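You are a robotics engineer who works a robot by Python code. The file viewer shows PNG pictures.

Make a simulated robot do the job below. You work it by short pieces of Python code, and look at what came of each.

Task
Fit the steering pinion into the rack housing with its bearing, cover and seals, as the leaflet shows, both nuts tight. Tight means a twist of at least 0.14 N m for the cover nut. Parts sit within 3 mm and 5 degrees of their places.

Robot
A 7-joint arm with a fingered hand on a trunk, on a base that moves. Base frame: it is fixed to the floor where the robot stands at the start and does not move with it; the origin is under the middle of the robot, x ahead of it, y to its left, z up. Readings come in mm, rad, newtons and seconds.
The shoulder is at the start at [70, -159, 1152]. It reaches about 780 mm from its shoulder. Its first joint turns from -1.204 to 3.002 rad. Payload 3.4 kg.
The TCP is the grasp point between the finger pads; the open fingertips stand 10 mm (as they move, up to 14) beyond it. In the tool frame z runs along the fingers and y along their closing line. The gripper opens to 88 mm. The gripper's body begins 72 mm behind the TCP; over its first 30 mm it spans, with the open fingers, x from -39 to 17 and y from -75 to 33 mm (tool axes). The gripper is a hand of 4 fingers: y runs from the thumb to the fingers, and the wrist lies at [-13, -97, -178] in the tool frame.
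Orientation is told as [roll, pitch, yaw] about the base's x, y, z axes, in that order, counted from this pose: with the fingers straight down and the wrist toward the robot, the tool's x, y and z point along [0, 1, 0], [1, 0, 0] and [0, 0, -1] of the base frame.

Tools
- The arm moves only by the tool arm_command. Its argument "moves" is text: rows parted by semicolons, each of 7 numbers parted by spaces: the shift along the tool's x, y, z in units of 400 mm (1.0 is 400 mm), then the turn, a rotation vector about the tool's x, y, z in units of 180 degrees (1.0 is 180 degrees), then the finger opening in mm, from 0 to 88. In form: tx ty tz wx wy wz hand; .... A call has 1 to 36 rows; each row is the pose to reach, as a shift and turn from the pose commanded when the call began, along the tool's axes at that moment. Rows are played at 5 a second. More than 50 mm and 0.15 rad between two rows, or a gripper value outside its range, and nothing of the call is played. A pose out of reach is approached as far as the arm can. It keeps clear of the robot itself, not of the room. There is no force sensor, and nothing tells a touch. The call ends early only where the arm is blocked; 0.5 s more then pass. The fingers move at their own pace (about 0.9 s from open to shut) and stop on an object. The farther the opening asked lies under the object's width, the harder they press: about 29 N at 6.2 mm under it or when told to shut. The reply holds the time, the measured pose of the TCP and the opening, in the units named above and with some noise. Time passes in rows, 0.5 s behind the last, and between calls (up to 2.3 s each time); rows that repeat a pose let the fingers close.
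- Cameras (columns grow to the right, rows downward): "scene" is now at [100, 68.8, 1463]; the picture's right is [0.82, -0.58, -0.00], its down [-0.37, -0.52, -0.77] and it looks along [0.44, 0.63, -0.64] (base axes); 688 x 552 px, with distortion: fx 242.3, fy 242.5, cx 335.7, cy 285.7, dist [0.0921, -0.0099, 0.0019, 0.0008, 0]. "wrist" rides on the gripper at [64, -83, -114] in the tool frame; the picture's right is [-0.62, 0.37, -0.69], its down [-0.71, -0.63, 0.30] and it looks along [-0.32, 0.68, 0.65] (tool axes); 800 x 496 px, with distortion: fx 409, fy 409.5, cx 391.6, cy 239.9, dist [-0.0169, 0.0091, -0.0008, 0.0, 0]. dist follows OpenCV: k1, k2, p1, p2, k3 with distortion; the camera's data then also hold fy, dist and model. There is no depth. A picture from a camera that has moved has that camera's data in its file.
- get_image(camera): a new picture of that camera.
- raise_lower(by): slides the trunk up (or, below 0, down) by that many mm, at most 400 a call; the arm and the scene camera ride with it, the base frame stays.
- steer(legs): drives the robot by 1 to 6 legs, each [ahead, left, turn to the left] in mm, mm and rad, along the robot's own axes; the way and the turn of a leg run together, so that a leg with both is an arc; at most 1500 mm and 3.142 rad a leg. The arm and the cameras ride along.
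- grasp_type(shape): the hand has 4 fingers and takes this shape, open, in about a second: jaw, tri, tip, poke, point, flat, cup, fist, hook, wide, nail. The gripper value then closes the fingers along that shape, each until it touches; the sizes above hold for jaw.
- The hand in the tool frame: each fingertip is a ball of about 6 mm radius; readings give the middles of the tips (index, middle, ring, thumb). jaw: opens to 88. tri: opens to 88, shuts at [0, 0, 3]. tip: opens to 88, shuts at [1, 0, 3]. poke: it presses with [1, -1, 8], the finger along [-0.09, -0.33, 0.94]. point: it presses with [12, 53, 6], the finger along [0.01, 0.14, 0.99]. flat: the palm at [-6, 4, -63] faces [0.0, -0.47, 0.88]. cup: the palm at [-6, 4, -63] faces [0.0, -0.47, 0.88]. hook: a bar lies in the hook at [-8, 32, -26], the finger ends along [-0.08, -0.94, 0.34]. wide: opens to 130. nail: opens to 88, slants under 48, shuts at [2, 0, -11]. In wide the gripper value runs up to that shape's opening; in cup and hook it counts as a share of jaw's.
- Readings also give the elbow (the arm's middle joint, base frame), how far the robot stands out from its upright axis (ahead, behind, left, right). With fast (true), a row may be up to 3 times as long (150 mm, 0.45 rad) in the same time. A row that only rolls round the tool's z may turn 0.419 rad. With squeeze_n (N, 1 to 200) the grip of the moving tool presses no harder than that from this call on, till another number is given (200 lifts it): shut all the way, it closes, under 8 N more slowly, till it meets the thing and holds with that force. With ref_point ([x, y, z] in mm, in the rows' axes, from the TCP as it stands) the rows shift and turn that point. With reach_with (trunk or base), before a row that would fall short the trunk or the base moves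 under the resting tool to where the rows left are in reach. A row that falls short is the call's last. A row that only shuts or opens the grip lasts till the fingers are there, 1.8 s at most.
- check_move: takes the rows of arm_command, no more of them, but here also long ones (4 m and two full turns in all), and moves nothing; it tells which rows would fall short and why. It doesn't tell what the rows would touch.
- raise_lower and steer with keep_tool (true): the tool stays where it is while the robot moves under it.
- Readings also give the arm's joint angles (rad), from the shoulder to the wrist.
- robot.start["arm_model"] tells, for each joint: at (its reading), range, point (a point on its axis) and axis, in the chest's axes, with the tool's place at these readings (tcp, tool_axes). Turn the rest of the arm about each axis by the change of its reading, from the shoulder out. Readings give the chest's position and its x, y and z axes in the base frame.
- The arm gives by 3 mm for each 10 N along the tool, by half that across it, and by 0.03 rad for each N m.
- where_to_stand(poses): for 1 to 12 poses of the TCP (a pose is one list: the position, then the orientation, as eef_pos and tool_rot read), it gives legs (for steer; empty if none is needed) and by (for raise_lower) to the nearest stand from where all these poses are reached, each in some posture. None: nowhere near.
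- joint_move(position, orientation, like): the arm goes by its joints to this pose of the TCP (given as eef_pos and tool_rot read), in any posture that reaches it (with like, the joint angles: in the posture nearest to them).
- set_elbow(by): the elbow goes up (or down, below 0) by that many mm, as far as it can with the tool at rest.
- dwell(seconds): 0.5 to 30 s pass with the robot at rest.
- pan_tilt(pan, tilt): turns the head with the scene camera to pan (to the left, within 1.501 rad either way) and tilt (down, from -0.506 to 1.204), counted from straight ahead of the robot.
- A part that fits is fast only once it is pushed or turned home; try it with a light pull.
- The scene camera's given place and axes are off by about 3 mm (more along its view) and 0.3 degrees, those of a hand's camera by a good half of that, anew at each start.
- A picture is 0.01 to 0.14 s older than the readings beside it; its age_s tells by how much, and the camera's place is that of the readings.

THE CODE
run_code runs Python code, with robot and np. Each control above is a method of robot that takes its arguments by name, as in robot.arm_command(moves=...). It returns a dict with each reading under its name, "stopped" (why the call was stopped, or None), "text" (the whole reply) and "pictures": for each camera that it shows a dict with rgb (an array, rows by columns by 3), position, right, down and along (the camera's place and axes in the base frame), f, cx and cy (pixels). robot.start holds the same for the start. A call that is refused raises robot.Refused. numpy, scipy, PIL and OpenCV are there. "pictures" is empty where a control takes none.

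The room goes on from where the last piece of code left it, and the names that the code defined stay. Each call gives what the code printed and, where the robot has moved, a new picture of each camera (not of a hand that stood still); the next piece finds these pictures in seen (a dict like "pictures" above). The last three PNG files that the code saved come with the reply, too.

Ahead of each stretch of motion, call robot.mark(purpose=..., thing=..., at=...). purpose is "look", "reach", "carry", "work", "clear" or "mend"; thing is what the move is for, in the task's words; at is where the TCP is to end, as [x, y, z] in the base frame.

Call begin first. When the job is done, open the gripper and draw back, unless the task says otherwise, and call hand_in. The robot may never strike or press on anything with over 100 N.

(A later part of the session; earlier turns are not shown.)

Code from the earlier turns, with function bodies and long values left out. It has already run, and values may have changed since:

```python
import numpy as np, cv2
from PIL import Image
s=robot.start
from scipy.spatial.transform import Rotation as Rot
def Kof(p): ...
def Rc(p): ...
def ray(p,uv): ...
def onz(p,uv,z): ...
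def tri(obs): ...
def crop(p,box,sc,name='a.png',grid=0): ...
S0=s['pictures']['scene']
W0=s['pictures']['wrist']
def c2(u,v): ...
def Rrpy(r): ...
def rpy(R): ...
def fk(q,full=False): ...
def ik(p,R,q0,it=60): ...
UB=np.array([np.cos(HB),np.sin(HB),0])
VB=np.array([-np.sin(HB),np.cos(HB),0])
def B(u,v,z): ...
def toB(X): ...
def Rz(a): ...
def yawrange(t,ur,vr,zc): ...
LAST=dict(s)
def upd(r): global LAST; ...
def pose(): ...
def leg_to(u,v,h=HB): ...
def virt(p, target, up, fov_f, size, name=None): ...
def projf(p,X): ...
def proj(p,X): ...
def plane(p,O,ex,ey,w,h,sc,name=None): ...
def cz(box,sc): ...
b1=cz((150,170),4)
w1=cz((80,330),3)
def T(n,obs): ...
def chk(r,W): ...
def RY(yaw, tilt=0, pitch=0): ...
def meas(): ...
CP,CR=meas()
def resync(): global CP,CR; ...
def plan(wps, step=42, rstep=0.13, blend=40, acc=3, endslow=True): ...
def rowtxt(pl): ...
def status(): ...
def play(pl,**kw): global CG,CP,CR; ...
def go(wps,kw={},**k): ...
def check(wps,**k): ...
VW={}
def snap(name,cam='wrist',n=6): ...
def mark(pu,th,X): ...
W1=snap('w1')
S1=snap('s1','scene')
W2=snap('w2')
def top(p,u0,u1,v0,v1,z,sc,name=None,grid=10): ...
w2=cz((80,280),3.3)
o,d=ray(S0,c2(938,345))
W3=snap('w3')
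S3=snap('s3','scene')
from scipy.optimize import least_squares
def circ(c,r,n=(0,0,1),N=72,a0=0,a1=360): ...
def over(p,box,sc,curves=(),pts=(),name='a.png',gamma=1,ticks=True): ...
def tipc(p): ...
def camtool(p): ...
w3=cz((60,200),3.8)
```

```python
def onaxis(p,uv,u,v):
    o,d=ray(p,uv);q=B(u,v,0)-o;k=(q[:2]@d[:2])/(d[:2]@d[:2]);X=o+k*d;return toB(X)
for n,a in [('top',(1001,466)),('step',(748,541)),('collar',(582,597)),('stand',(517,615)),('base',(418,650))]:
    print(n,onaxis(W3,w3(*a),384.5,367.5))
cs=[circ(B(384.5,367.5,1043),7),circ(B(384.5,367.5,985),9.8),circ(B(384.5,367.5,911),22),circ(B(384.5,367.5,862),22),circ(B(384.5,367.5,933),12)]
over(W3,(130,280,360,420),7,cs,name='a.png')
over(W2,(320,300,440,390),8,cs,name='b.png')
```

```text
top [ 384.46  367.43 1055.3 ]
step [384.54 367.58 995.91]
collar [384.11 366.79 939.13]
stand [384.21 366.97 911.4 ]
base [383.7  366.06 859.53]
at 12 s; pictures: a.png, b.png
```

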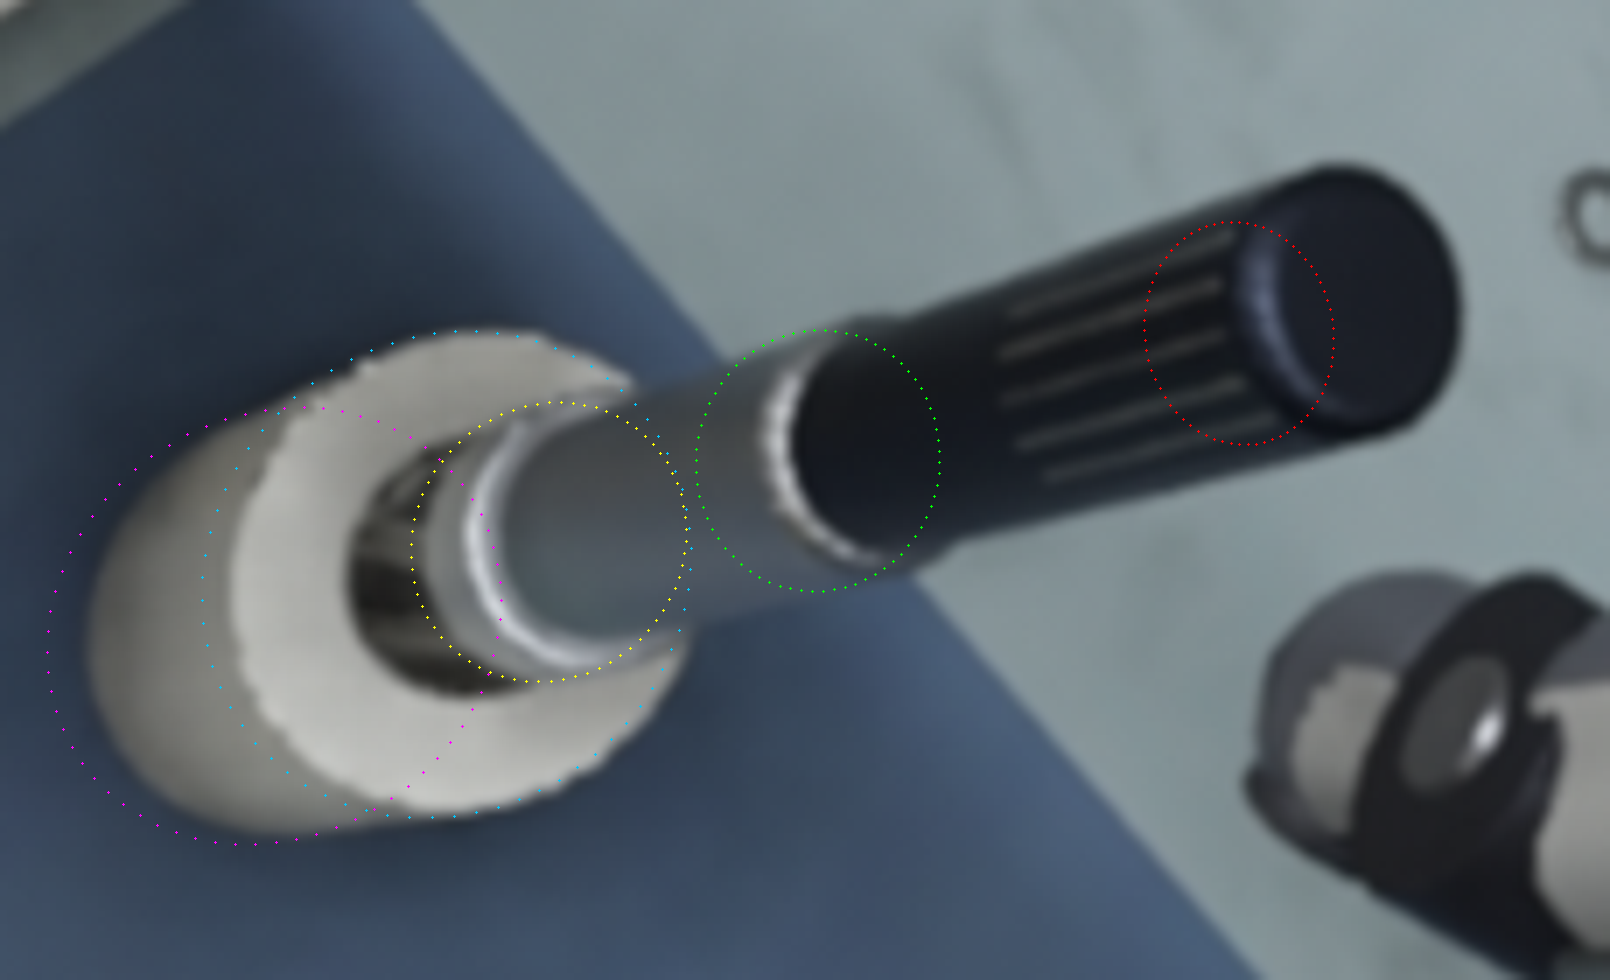

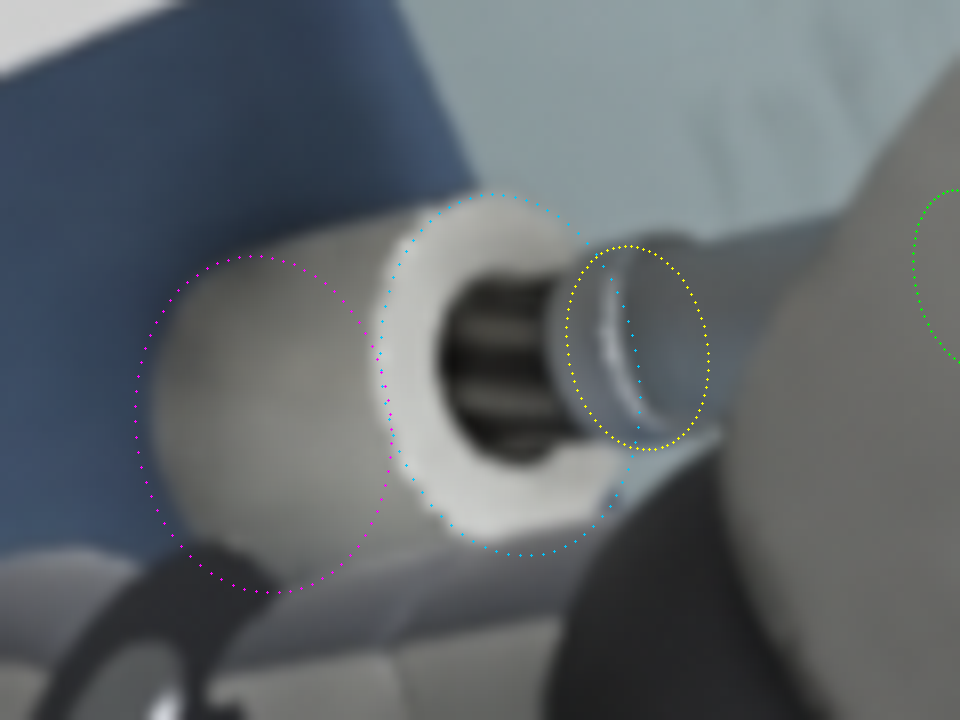

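```python
def rel(du=0,dv=0,dz=0): return CP+du*UB+dv*VB+np.array([0,0,dz])
mark('reach','steering pinion',B(387,367,1028))
r=go([(rel(3.5,-0.5,-57),None,40)],step=25)
W4=snap('w4');S4=snap('s4','scene')
over(W4,(180,200,500,440),5,tipc(W4),name='a.png',gamma=0.7)
over(S4,(360,130,440,270),8,tipc(S4),name='b.png',gamma=0.7)
print(camtool(W4)[0])
```

```text
t 13.9 tcp [ 387.    367.42 1027.1 ] meas-cmd [-1.5   0.92 -0.9 ] rot [0.0055, -0.0038, 0.0004] w 39.9 q [2.091, 0.637, 1.145, 1.175, 1.763, 1.028, -2.765] chest z 1062.8
[  64.4   -84.7  -113.82]
at 14 s; pictures: scene, wrist, a.png, b.png
```

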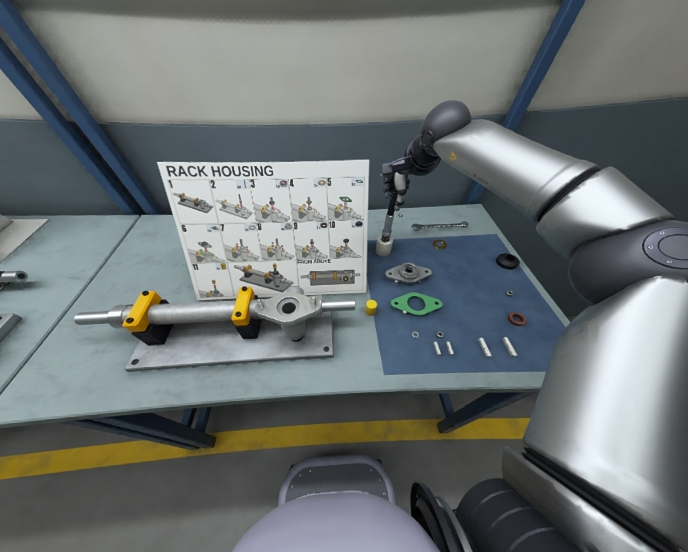

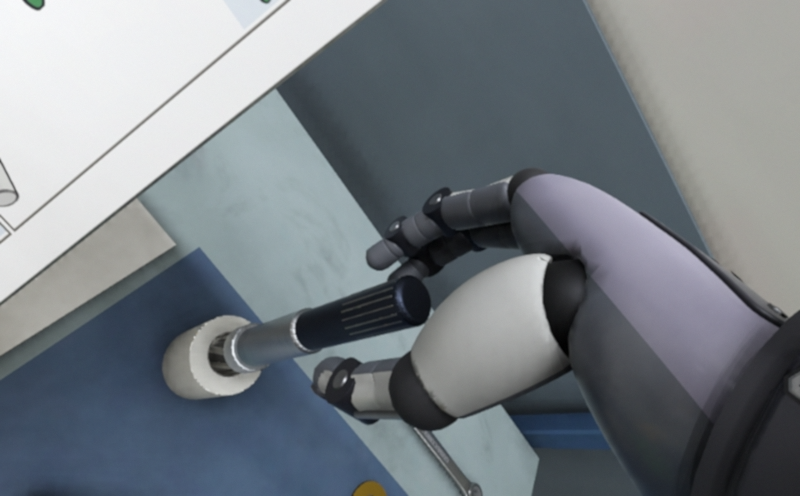

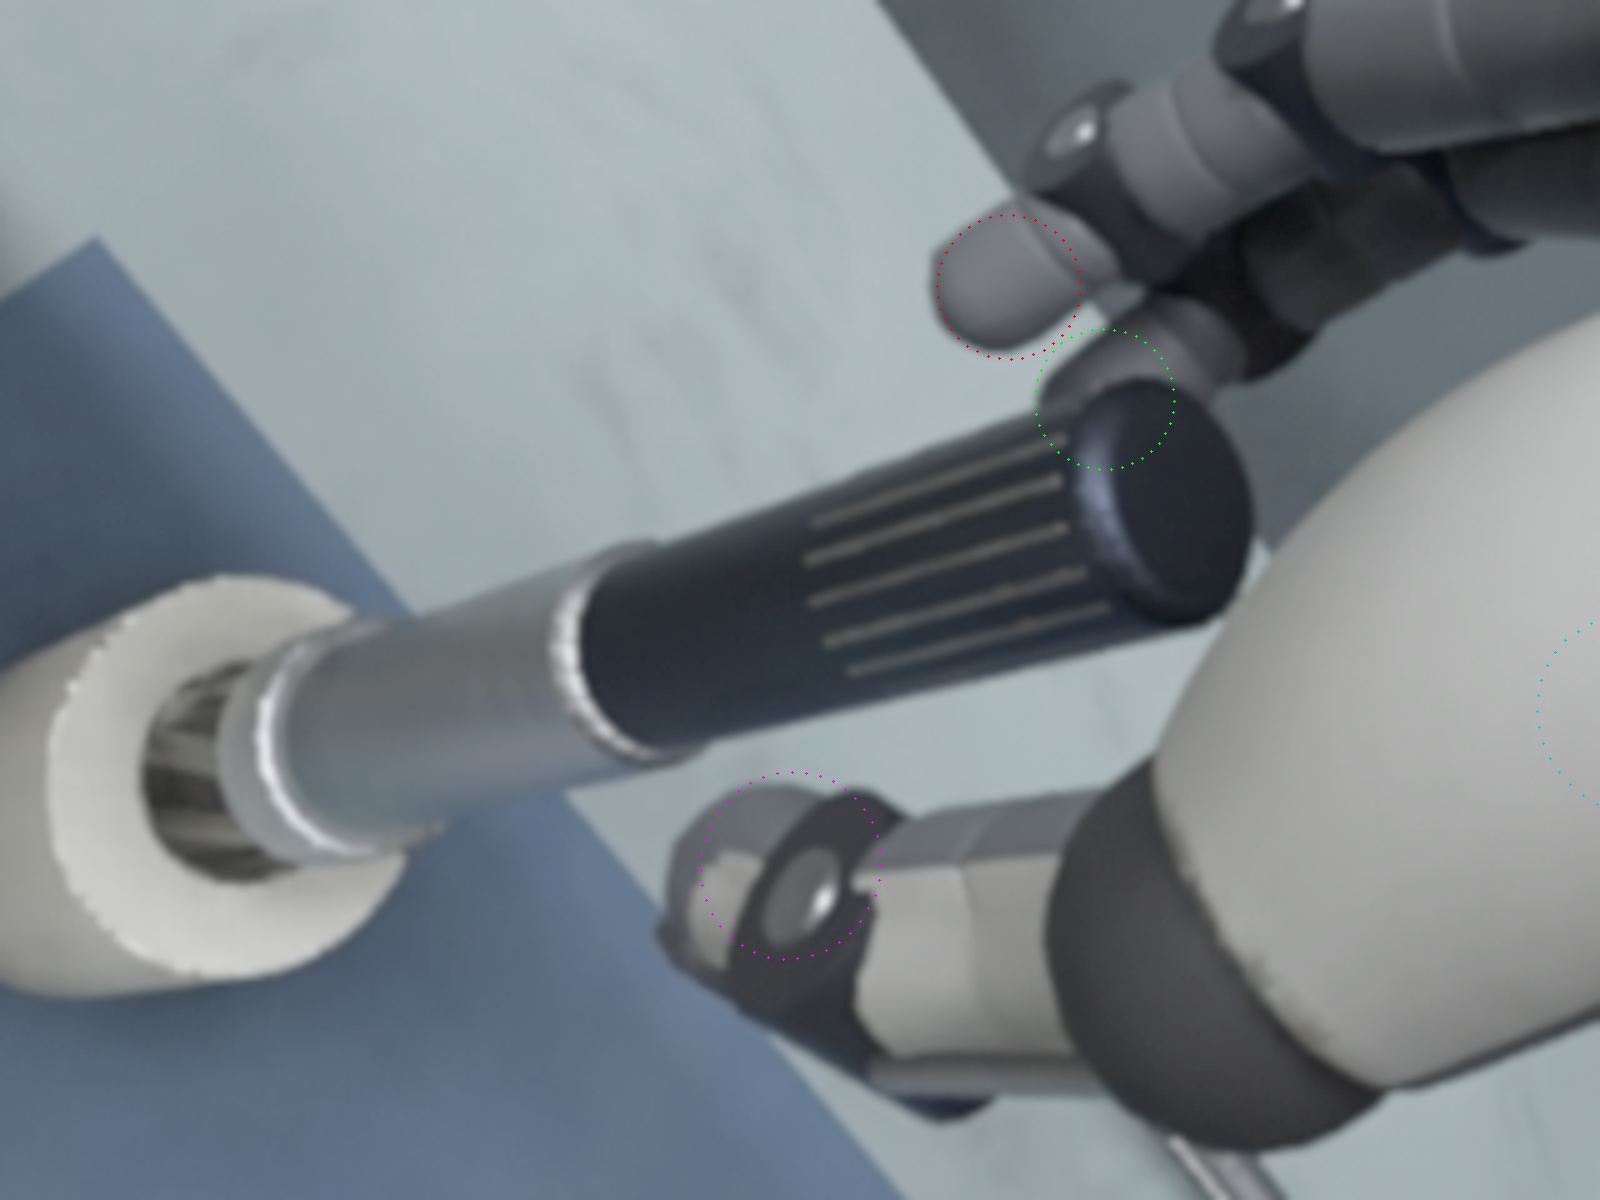

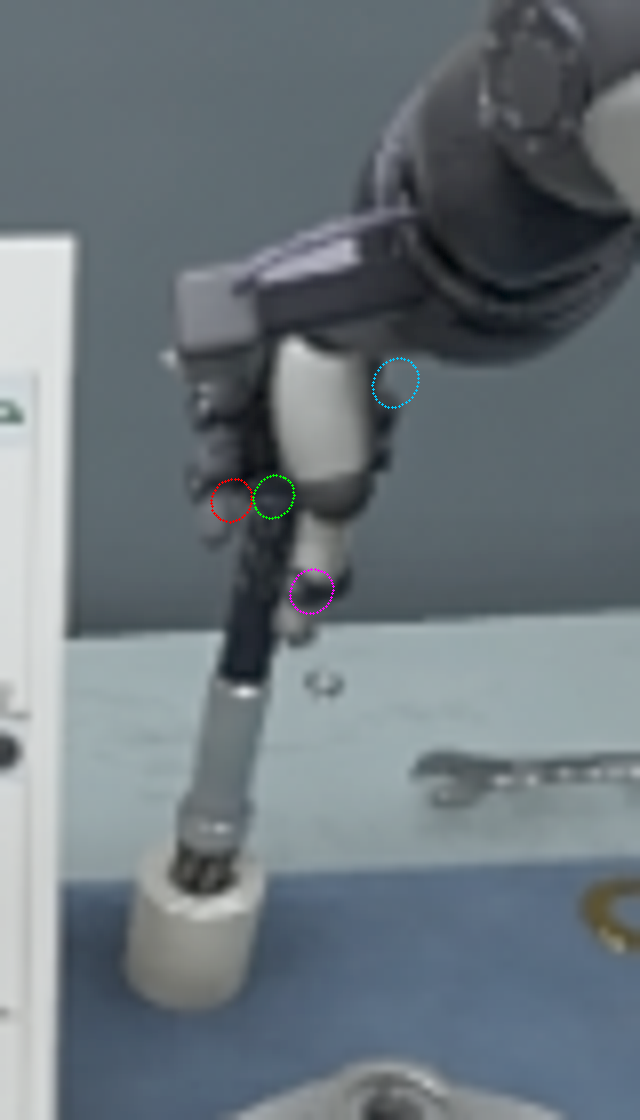

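```python
VW['w0']=dict(W0,rd=s);VW['s0']=dict(S0,rd=s)
STAND={'w0':0,'s0':0}   # default: current stand 1
CURST=1
def corner(p,uv,win=4):
    g=cv2.cvtColor(p['rgb'],cv2.COLOR_RGB2GRAY).astype(np.float32)
    c=cv2.cornerSubPix(g,np.array([[uv]],np.float32),(win,win),(-1,-1),(3,50,1e-3))[0,0]
    return tuple(map(float,c))
w4=cz((180,200),5)
OBS=[]  # (feature, view, uv, sigma)
def ob(f,*a,sg=0.5):
    for v,uv in zip(a[::2],a[1::2]): OBS.append((f,v,np.array(uv,float),sg))
ob('pintop','w3',w3(1001,466),'w4',w4(1168,501),'s0',cz((385,225),14)(323,203))
ob('matbl','w3',corner(W3,w3(445,255)),'w4',corner(W4,w4(97,236)),'s0',c2(858,503),sg=0.7)
ob('standcorner','w3',corner(W3,w3(366,247)),'w4',corner(W4,(175,244)))
ob('benchbr','w3',corner(W3,(499,454)),'w4',corner(W4,(538,458)),'s2',cz((340,180),5)(707,122),'w0',corner(W0,(333,35)),sg=0.8)
ob('leaftr','w3',corner(W3,(324,89)),'s2',corner(S3,(369,159),3),'s0',c2(860,219),sg=0.7)
ob('leafbr','w2',corner(W2,w2(369,275)),'s2',cz((340,180),5)(136,563),'s0',c2(725,624),sg=0.7)
ob('washer2','w3',w3(1134,421),'s2',b1(1002,182),'s0',c2(1073,489))
ob('shim','w1',w1(1311,298),'w2',w2(1151,678),'s2',b1(1160,297),'s0',c2(1130,624),'w0',(185,9),sg=0.7)
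ob('coverL','w1',w1(1060,337),'w2',w2(686,413),'s2',b1(962,413),'s0',c2(846,612))
ob('coverR','w1',w1(1200,467),'s2',b1(1107,407),'s0',c2(972,663))
ob('gasketL','w2',w2(333,652),'s2',b1(986,533),'s0',c2(784,691))
ob('captop','w2',w2(161,415),'s2',b1(887,535),'s0',c2(693,643),sg=0.8)
ob('clampF','s0',c2(337,474),'s2',b1(354,575),'w1',(40,376),sg=0.8)
ob('clampB','s0',c2(393,436),'s2',b1(379,474),'w1',(144,282),sg=0.8)
ob('studL','s2',b1(438,522),'w1',w1(220,368),sg=0.8)
ob('bore','s0',c2(435,490),'s2',b1(554,541),sg=0.8)
ob('nut2','s0',c2(1230,866),'s2',b1(1439,492),'w0',(210,158))
ob('seal','s0',c2(1160,933),'s2',b1(1468,593),'w0',(168,195),sg=0.8)
ob('matbr','s0',c2(1423,699),'s2',b1(1388,256),'w0',corner(W0,(303,82)),'w1',corner(W1,w1(1482,418)),sg=0.7)
ob('matfr','s0',c2(1312,1220),'s2',cz((340,180),5)(1293,952),'w0',corner(W0,(209,325)),sg=0.7)
ob('matfl','s0',c2(583,818),'s2',cz((340,180),5)(219,974),sg=0.7)
FLAT=['matbl','matbr','matfr','matfl','shim','washer2','benchbr']
CAL={'w':np.zeros(6),'s':np.zeros(6)};STOFF={};VOFF={}
def corr(name,cal=None,st=None,vo=None):
    p=VW[name];cal=CAL[name[0]] if cal is None else cal
    st=STOFF.get(STAND.get(name,1),np.zeros(3)) if st is None else st
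    vo=VOFF.get(name,np.zeros(6)) if vo is None else vo
    if '_R' not in p: p['_R']=Rc(p)
    R=p['_R'];P=np.array(p['position'])+R@(cal[:3]+vo[:3]);R=R@Rot.from_rotvec(cal[3:]+vo[3:]).as_matrix()
    c=np.r_[p['rd']['robot x, y, heading'][:2],0];Q=Rz(st[2]);P=c+Q@(P-c)+np.r_[st[:2],0];R=Q@R
    q={k:v for k,v in p.items() if k!='_R'};q.update(position=P,right=R[:,0],down=R[:,1],along=R[:,2]);return q
def BA(sp=0.3,sr=0.0005,ref=1,verbose=True):
    global PTS
    fs=sorted({o[0] for o in OBS});vs=sorted({o[1] for o in OBS});sts=sorted({STAND.get(v,1) for v in vs}-{ref})
    X0=[tri([(VW[o[1]],o[2]) for o in OBS if o[0]==f])[0] for f in fs]
    def unpack(x):
        cal={'w':x[:6],'s':x[6:12]};k=12
        st={a:x[k+3*i:k+3*i+3] for i,a in enumerate(sts)};k+=3*len(sts)
        vo={a:x[k+6*i:k+6*i+6] for i,a in enumerate(vs)};k+=6*len(vs)
        return cal,st,vo,dict(zip(fs,x[k:].reshape(-1,3)))
    def res(x,det=False):
        cal,st,vo,X=unpack(x);r=[];dd=[]
        for v in vs:
            c=corr(v,cal[v[0]],st.get(STAND.get(v,1),np.zeros(3)),vo[v]);oo=[o for o in OBS if o[1]==v]
            e=projf(c,np.array([X[o[0]] for o in oo]))-np.array([o[2] for o in oo]);r.append((e/np.array([o[3] for o in oo])[:,None]).ravel())
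            dd+=[(o[0],v,a) for o,a in zip(oo,e)]
        if det: return dd
        r+=[cal['w']/np.array([1.2,1.2,2,.002,.002,.002]),cal['s']/np.array([2.5,2.5,4,.004,.004,.004])]
        r+=[a/np.array([4,4,.004]) for a in st.values()]+[a/np.array([sp]*3+[sr]*3) for a in vo.values()]
        z=np.array([X[f][2] for f in FLAT if f in X]);r.append((z-z.mean())/1.0)
        return np.concatenate(r)
    x0=np.r_[np.zeros(12+3*len(sts)+6*len(vs)),np.ravel(X0)]
    o=least_squares(res,x0,x_scale='jac',loss='soft_l1',f_scale=2)
    cal,st,vo,PTS=unpack(o.x);CAL.update(cal);STOFF.clear();STOFF.update(st);VOFF.clear();VOFF.update(vo)
    if verbose:
        sd=np.sqrt(np.diag(np.linalg.inv(o.jac.T@o.jac)))
        print('cost',o.cost,len(o.fun));print({k:np.round(v,4).tolist() for k,v in cal.items()},sd[:6].round(4).tolist(),{k:np.round(v,4).tolist() for k,v in st.items()})
        for f in fs: print(f,toB(PTS[f]),end=' | ')
        print();print([(f,v,np.round(e,1).tolist()) for f,v,e in res(o.x,True) if np.abs(e).max()>1])
BA()
```

```text
cost 21.558410314160895 192
{'w': [-0.7395, -0.0157, 0.8751, -0.0009, -0.0009, 0.0011], 's': [1.2115, -5.3568, -3.4645, 0.0022, -0.0002, 0.0065]} [1.1374, 0.9454, 1.2947, 0.0016, 0.0017, 0.0014] {0: [-1.2463, -0.6107, -0.0017]}
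benchbr [591.15  -2.02 861.1 ] | bore [119.33 609.62 990.53] | captop [177.51 434.85 894.34] | clampB [187.89 708.67 961.46] | clampF [124.91 708.79 962.81] | coverL [284.46 368.08 876.53] | coverR [283.94 271.97 877.13] | gasketL [192.62 370.   869.99] | leafbr [230.31 438.01 869.55] | leaftr [ 386.56  437.08 1123.36] | matbl [437.12 426.63 861.1 ] | matbr [434.23  16.82 861.26] | matfl [ 27.73 430.19 861.1 ] | matfr [ 24.75  20.46 860.95] | nut2 [211.64  90.16 865.49] | pintop [ 388.7  366.2 1046.8] | seal [139.89 111.84 867.48] | shim [401.95 195.04 861.8 ] | standcorner [426.29 436.44 859.24] | studL [ 119.22  656.71 1010.78] | washer2 [552.42 279.96 861.41] | 
[]
at 14 s; pictures: none, as the robot has not moved
```

```python
def HE():
    L=[camtool(p) for k,p in VW.items() if k[0]=='w']
    return np.mean([a for a,b in L],0),Rot.from_matrix([b for a,b in L]).mean().as_matrix()
def tool(name):
    p=VW[name];t,Q=HE();R=Rc(p)@Q.T;return np.array(p['position'])-R@t,R
print(HE()[0])
for k in ('w1','w2','w3','w4'):
    P,R=tool(k);print(k,toB(P),'-cmd',toB(P)-toB(VW[k]['CP']),Rot.from_matrix(R@VW[k]['CR'].T).as_rotvec().round(4).tolist(),'voff',VOFF[k].round(4).tolist())
P,R=tool('w4');print(R.T@(PTS['pintop']-P))
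def tipc(name):
    P,R=tool(name);p=VW[name];return [circ(P+R@t,6,P+R@t-p['position'],40) for t in p['rd']['fingertips']]
c=corr('w4');u,v,z=toB(PTS['pintop'])
over(c,(150,230,450,430),5,tipc('w4')+[circ(B(u,v,z-1),8),circ(B(u,v,985),10),circ(B(u,v,903),21),circ(B(u,v,861),21),circ(B(u,v,925),12)],name='a.png',gamma=0.7)
print(LAST['fingertips'])
```

```text
[  63.62  -83.96 -114.88]
w1 [ 179.71  649.33 1105.9 ] -cmd [-0.82 -0.67 -0.2 ] [0.0015, -0.0018, -0.0008] voff [-0.1405, 0.059, -0.0353, -0.0001, -0.0002, 0.0001]
w2 [ 212.74  441.27 1100.19] -cmd [-2.26  1.27  0.19] [0.0028, 0.0007, -0.0042] voff [0.0614, -0.0138, 0.0401, 0.0, 0.0001, -0.0]
w3 [ 382.97  366.54 1084.17] -cmd [-2.03 -0.46 -0.83] [0.0038, -0.0011, -0.0014] voff [-0.786, -0.3437, -0.1827, 0.0003, -0.0005, 0.0002]
w4 [ 386.04  368.09 1025.94] -cmd [-2.46  1.59 -2.06] [0.0058, -0.003, -0.0005] voff [0.8315, 0.2867, 0.1442, -0.0002, 0.0005, -0.0001]
[ -2.16   2.48 -20.85]
[[6.5, 25.8, 3.1], [-7.1, 25.9, 3.7], [-20.6, -6.1, -46.9], [-0.7, -25.8, 2.1]]
at 14 s; pictures: a.png
```

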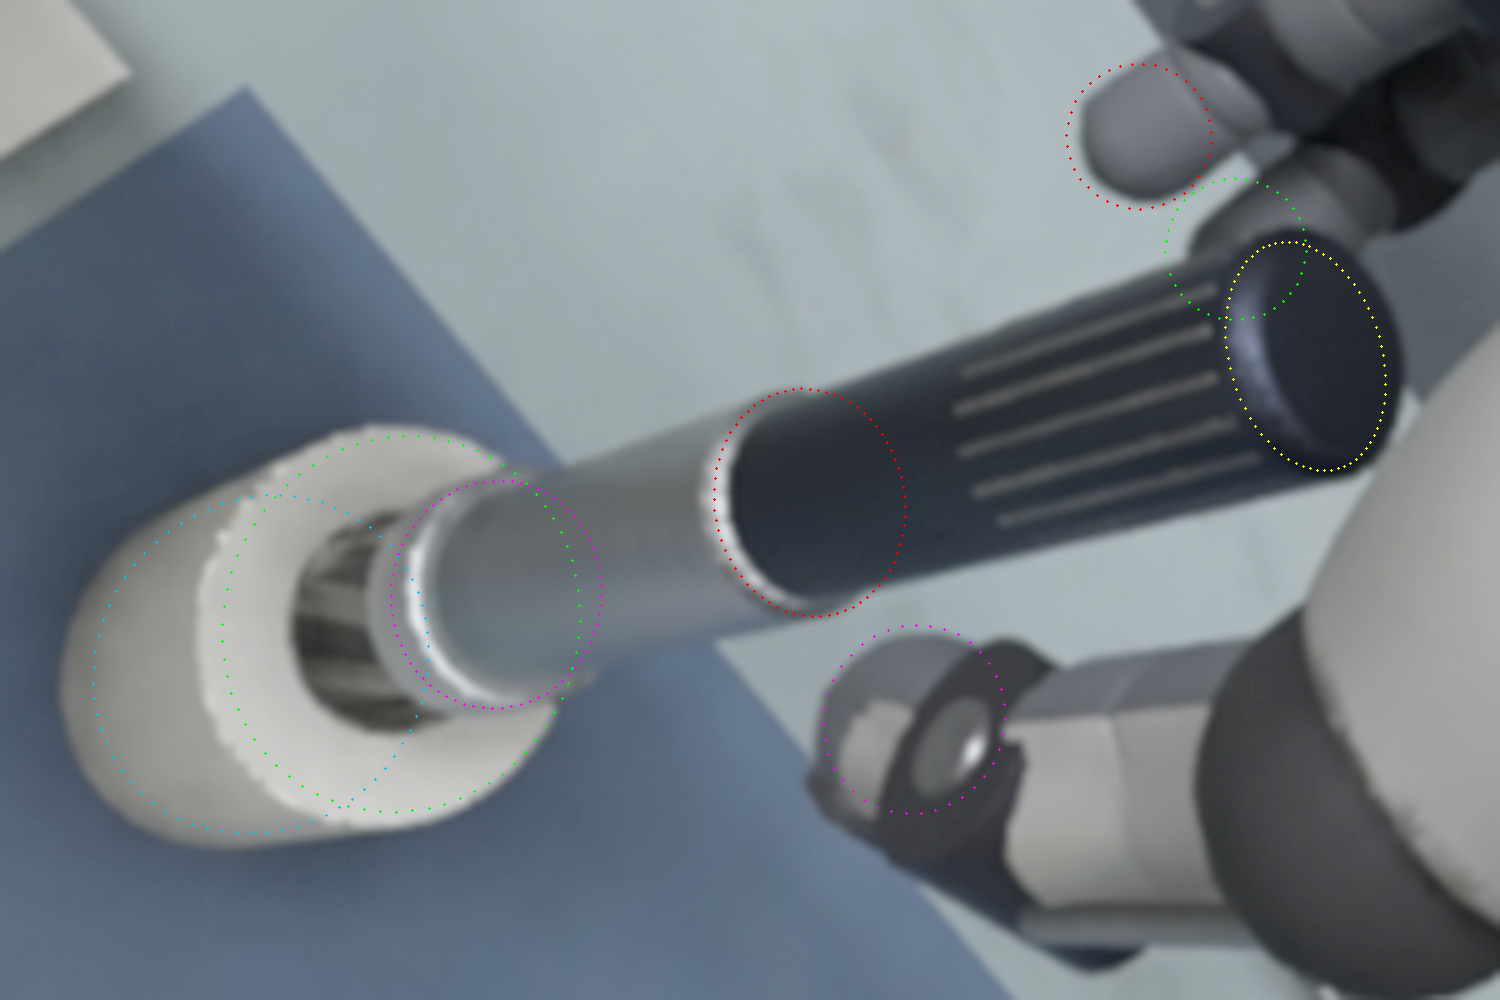

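```python
def trel(x=0,y=0,z=0): return CP+CR@np.array([x,y,z])
def grip(w,n=1,**kw): return play([(CP.copy(),CR.copy(),w)]*n,**kw)
mark('reach','steering pinion',trel(-1.4,1.8,0))
p=trel(-1.4,1.8,0)
r=play([(p,CR,30),(p,CR,22),(p,CR,0)])
print(r['fingertips'])
W5=snap('w5')
over(W5,(150,230,450,430),5,[],name='a.png',gamma=0.7)
```

```text
t 16.7 tcp [ 388.14  366.46 1026.8 ] meas-cmd [-2.34  1.1  -1.2 ] rot [0.0055, -0.0038, 0.0004] w 3.9 q [2.087, 0.635, 1.147, 1.162, 1.766, 1.028, -2.773] chest z 1062.9
[[8.7, 12.1, 5.3], [-8.1, -0.8, -0.1], [-21.2, -5.9, -53.2], [-0.5, -10.0, 1.9]]
at 17 s; pictures: scene, wrist, a.png
```

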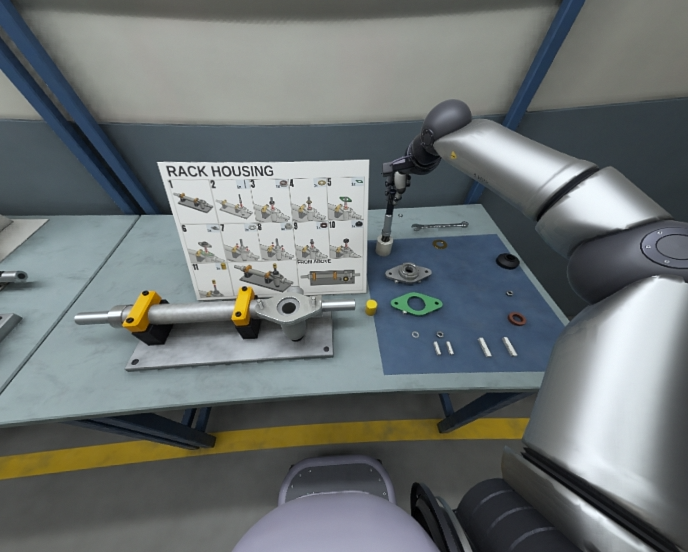

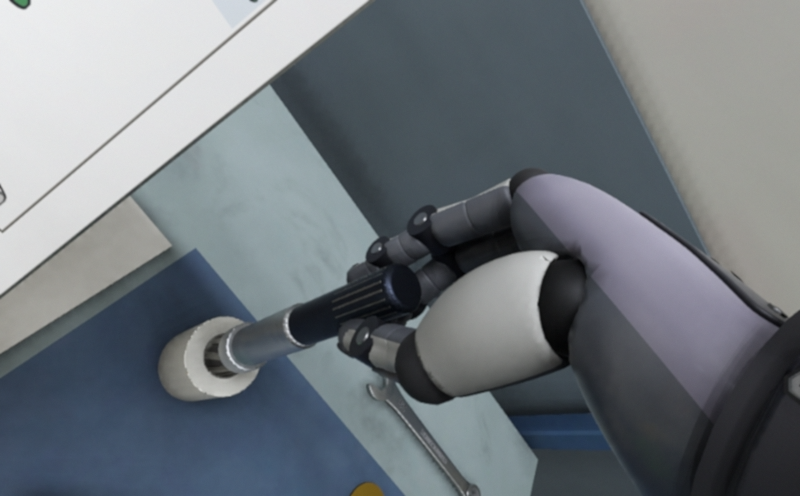

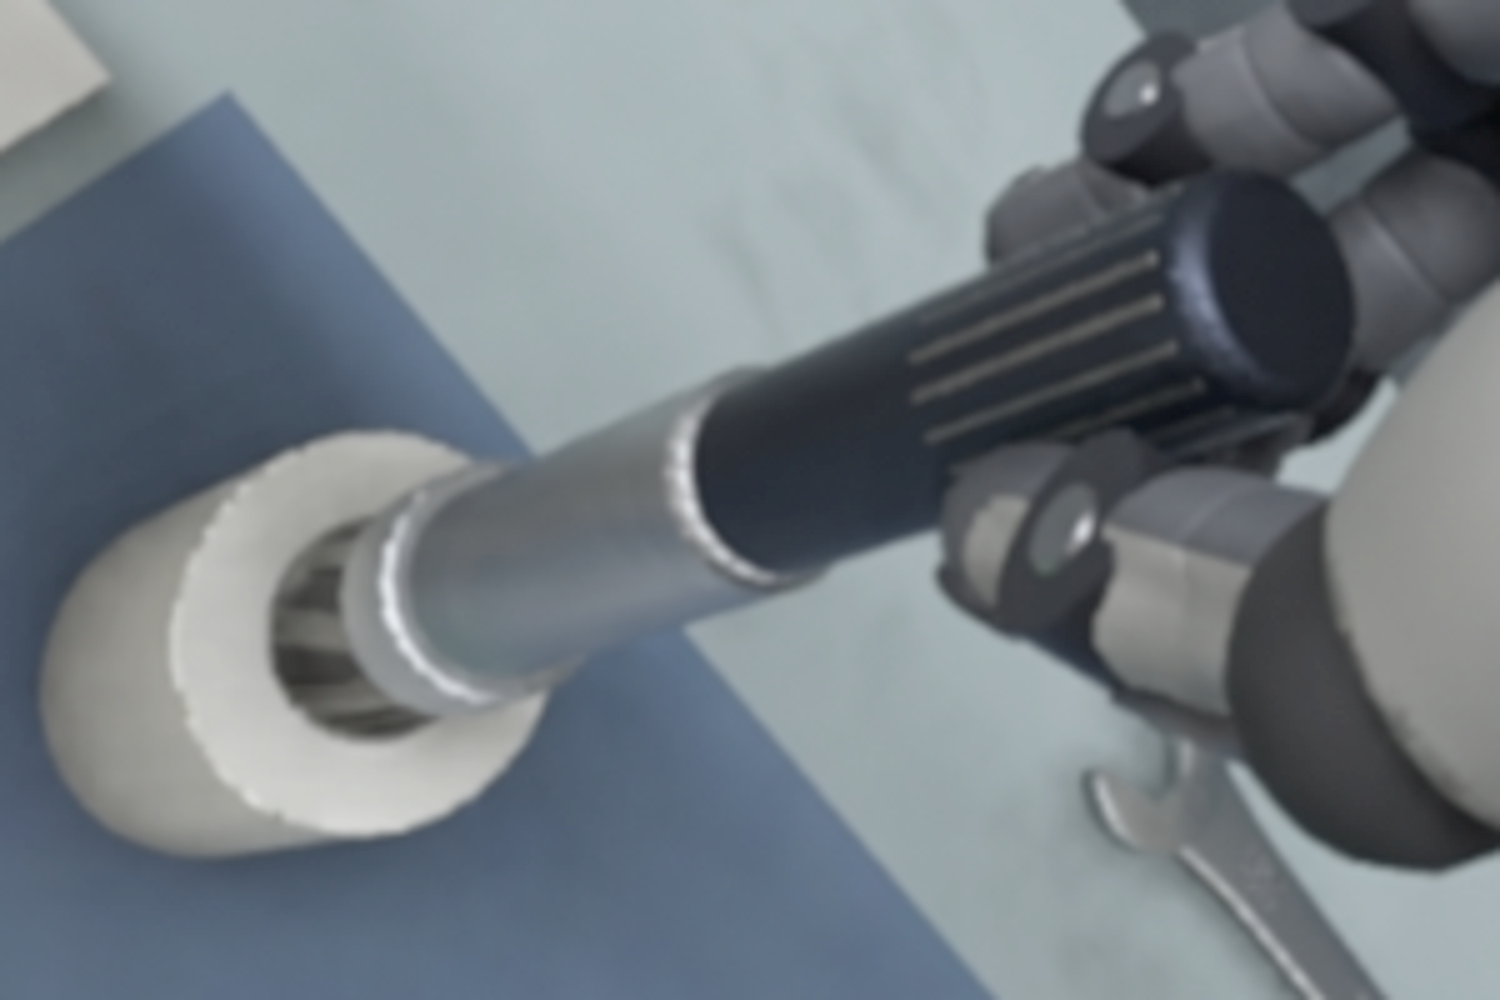

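```python
mark('mend','steering pinion',CP)
r=play([(CP,CR,12),(CP,CR,22),(CP,CR,34)])
print(r['fingertips'])
W6=snap('w6');S6=snap('s6','scene')
over(W6,(150,230,450,430),5,[],name='a.png',gamma=0.7)
over(S6,(360,130,440,270),8,[],name='b.png',gamma=0.7)
```

```text
t 18.6 tcp [ 388.05  366.5  1026.4 ] meas-cmd [-2.43  1.14 -1.6 ] rot [0.0059, -0.0025, 0.0014] w 33.3 q [2.087, 0.634, 1.147, 1.162, 1.766, 1.03, -2.773] chest z 1062.8
[[7.9, 22.6, 3.1], [-7.3, 22.6, 3.2], [-21.8, -6.5, -46.6], [-0.7, -23.2, 1.9]]
at 19 s; pictures: scene, wrist, a.png, b.png
```

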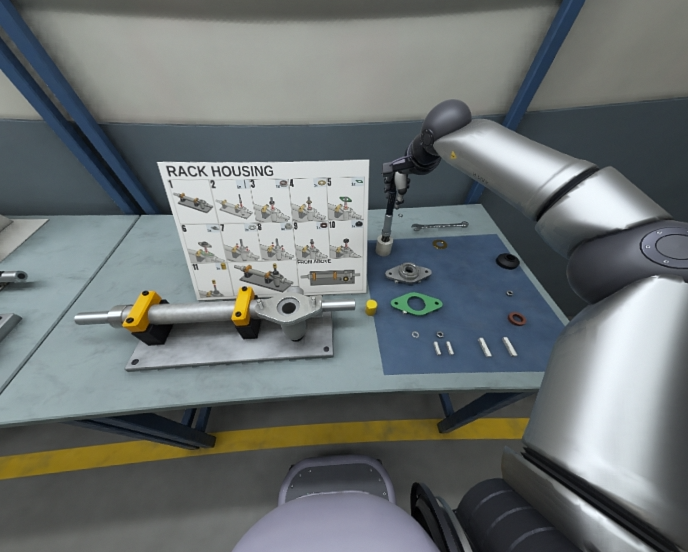

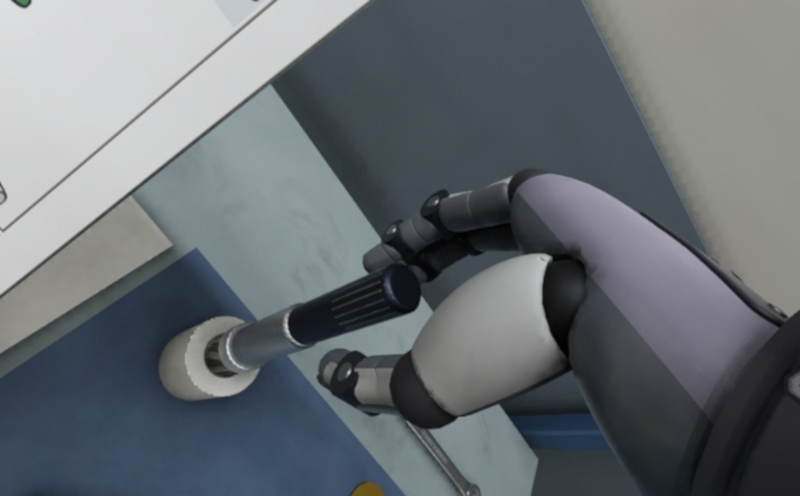

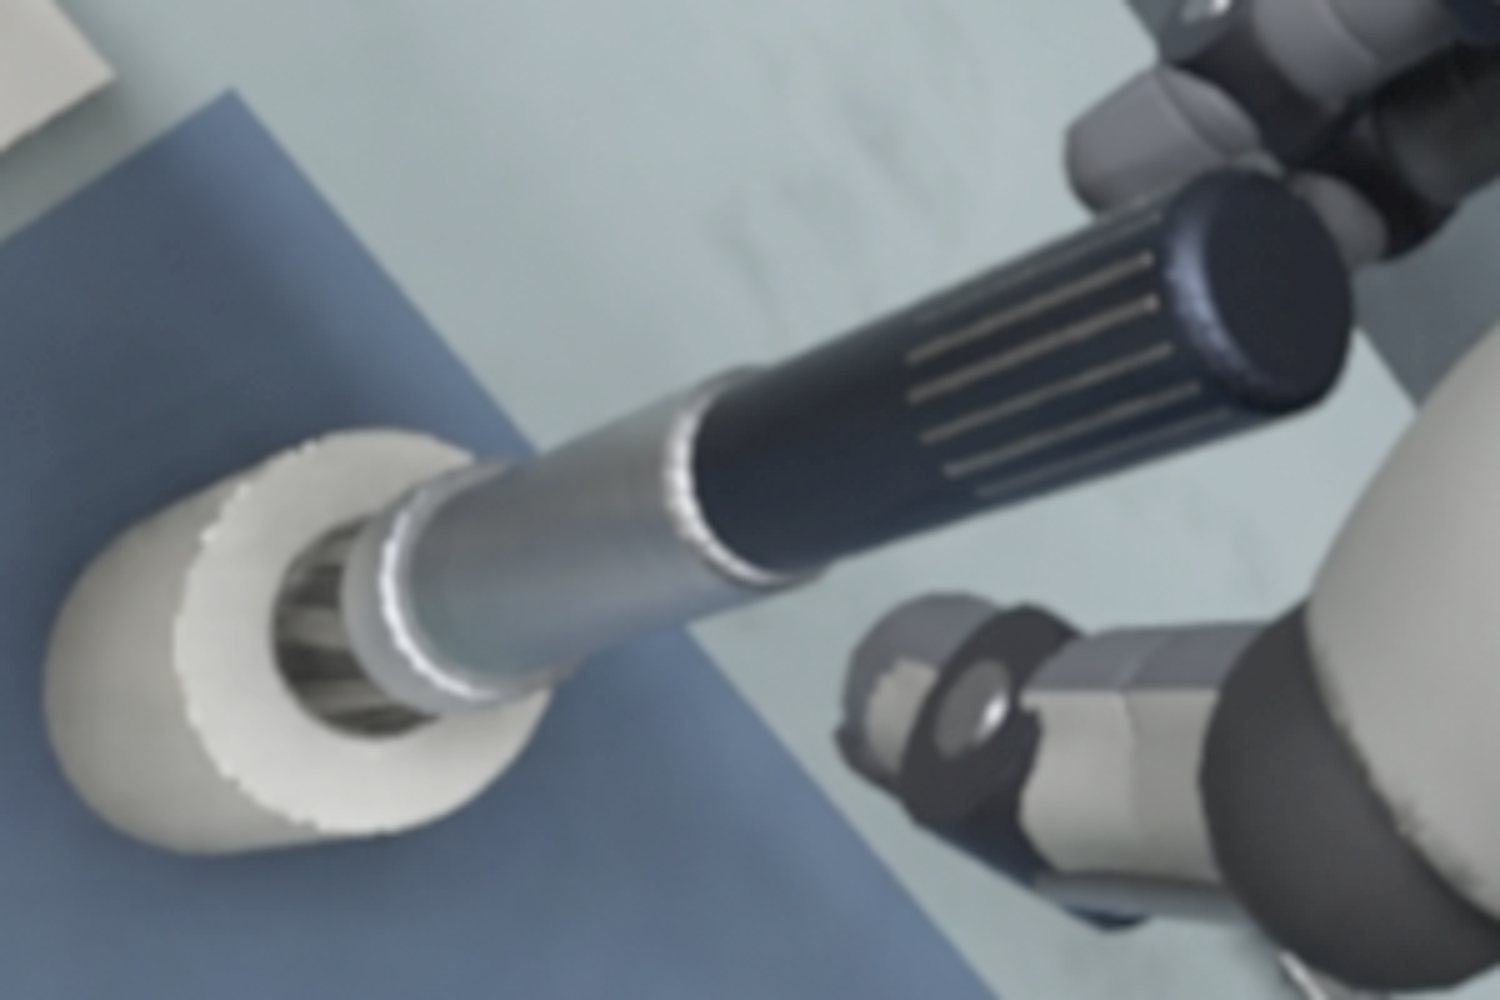

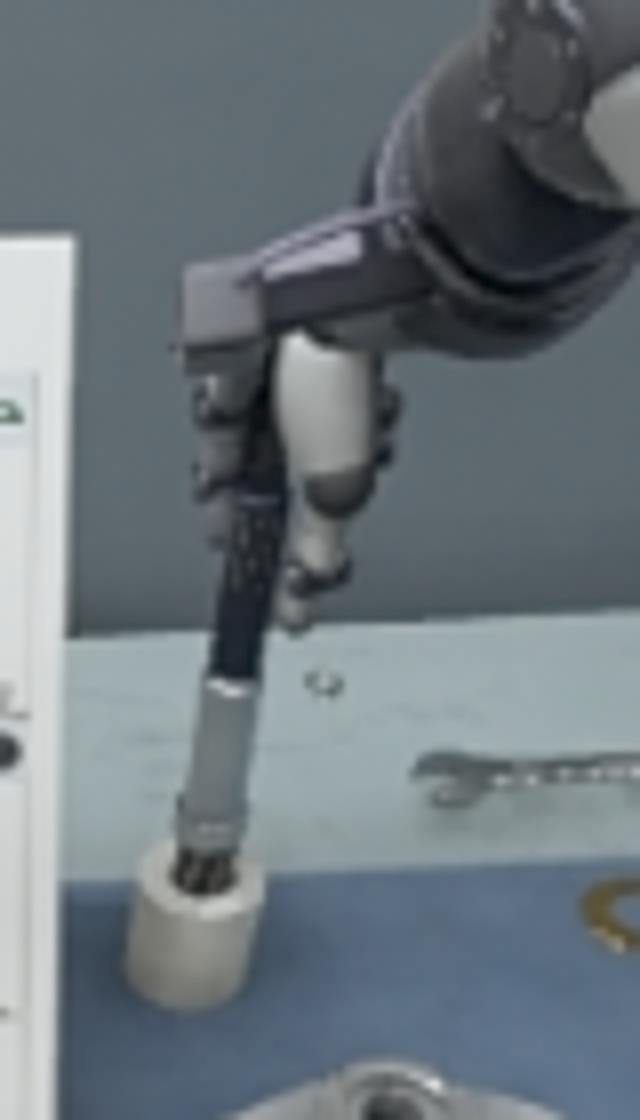

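```python
w6=cz((150,230),5)
ob('matbl','w6',corner(W6,w6(232,88)),sg=0.4);ob('standcorner','w6',corner(W6,w6(116,74)),sg=0.4);ob('benchbr','w6',corner(W6,(537,460)),sg=0.5)
BA(sp=0.7,sr=0.001)
for n,uv in (('w4',w4(1168,501)),('w6',w6(1263,291))):
    X=onz(corr(n),uv,PTS['pintop'][2]);P,R=tool(n);print(n,toB(X),R.T@(X-P))
# tool pose consistent with the fitted camera
def toolc(name):
    c=corr(name,cal=np.zeros(6));t,Q=HE();R=Rc(c)@Q.T;return c['position']-R@t,R
for n,uv in (('w4',w4(1168,501)),('w6',w6(1263,291))):
    X=onz(corr(n),uv,PTS['pintop'][2]);P,R=toolc(n);print(n,toB(X),R.T@(X-P))
def tipc(name):
    P,R=toolc(name);p=VW[name];return [circ(P+R@t,6,P+R@t-p['position'],40) for t in p['rd']['fingertips']]
over(corr('w6'),(280,230,450,430),7,tipc('w6')+[circ(X-[0,0,1.5],8.5)],name='a.png',gamma=0.7)
```

```text
cost 13.752275272881864 204
{'w': [-0.8285, 0.0024, 0.5519, -0.0005, -0.0002, 0.0], 's': [1.0859, -4.8036, -3.3057, 0.0023, -0.0003, 0.0045]} [1.1783, 1.0179, 1.4627, 0.0017, 0.0017, 0.0015] {0: [-0.3002, -0.2634, -0.0013]}
benchbr [591.57  -1.13 861.93] | bore [119.06 609.47 990.36] | captop [177.53 434.75 894.52] | clampB [187.69 708.76 960.87] | clampF [124.57 708.83 962.23] | coverL [284.45 368.11 876.88] | coverR [283.8  272.29 877.76] | gasketL [192.68 369.94 870.39] | leafbr [230.35 437.94 869.77] | leaftr [ 385.65  437.64 1123.7 ] | matbl [436.62 426.91 862.05] | matbr [434.2   17.56 862.25] | matfl [ 27.53 429.85 861.99] | matfr [ 25.45  20.62 861.95] | nut2 [211.91  90.51 866.52] | pintop [ 387.45  367.16 1048.21] | seal [140.26 112.05 868.48] | shim [401.85 195.43 862.63] | standcorner [423.78 436.3  864.63] | studL [ 118.9   656.69 1010.37] | washer2 [551.73 280.8  862.33] | 
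[]
w4 [ 387.42  367.14 1048.21] [ -0.97   1.58 -22.35]
w6 [ 389.27  371.85 1048.21] [  4.95   1.46 -21.54]
w4 [ 387.42  367.14 1048.21] [ -0.22   1.1  -22.01]
w6 [ 389.27  371.85 1048.21] [  5.44   1.67 -21.34]
at 19 s; pictures: a.png
```

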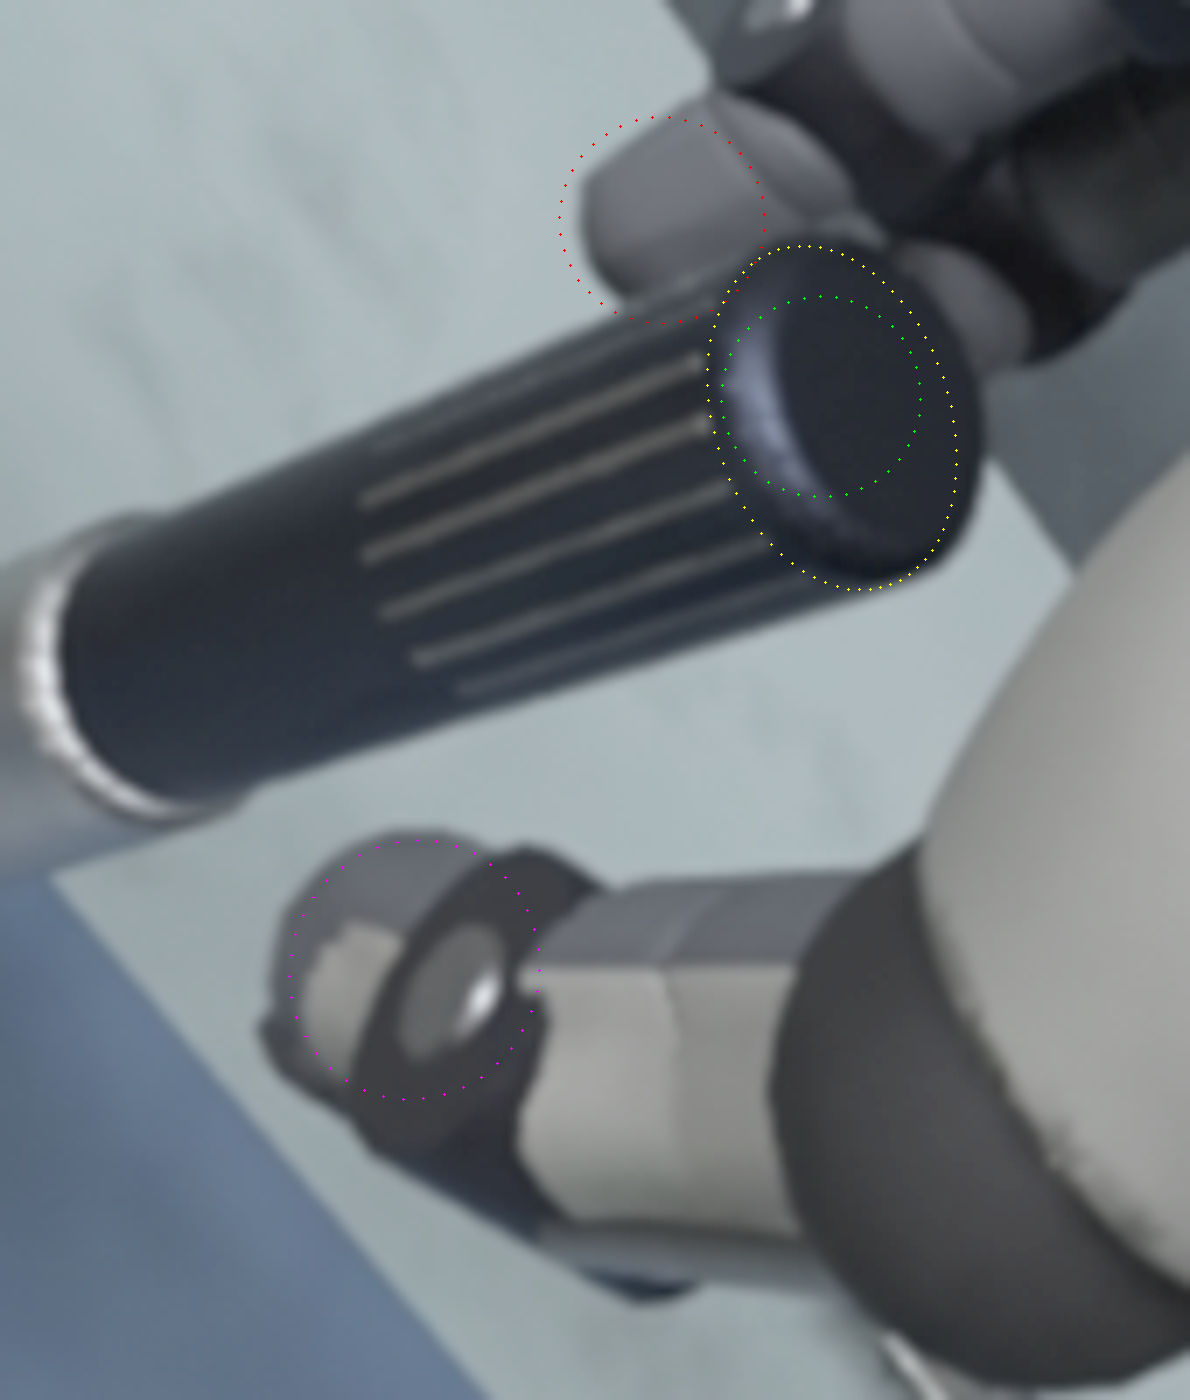

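```python
def rotv(v): return Rot.from_rotvec(v).as_matrix()
lean=1.85*UB+4.7*VB
Qlean=rotv(np.cross([0,0,1],lean)/186)
CRup=CR.copy()
p=trel(4.5,1.0,0);R=Qlean@CR
mark('mend','steering pinion',p)
r=play([(trel(2.5,.5,0),R,30),(p,R,26),(p,R,20),(p,R,15),(p,R,11),(p,R,11)])
print(r['fingertips'])
W7=snap('w7')
over(W7,(150,230,450,430),5,[],name='a.png',gamma=0.7)
```

```text
t 20.9 tcp [ 387.71  370.47 1028.3 ] meas-cmd [-3.13  0.51  0.3 ] rot [0.0026, -0.0013, 0.0025] w 11.4 q [2.091, 0.607, 1.141, 1.145, 1.761, 1.051, -2.773] chest z 1062.9
[[8.6, 16.0, 3.7], [-8.0, 4.6, -0.1], [-20.5, -3.4, -55.9], [0.7, -6.2, 0.4]]
at 21 s; pictures: scene, wrist, a.png
```

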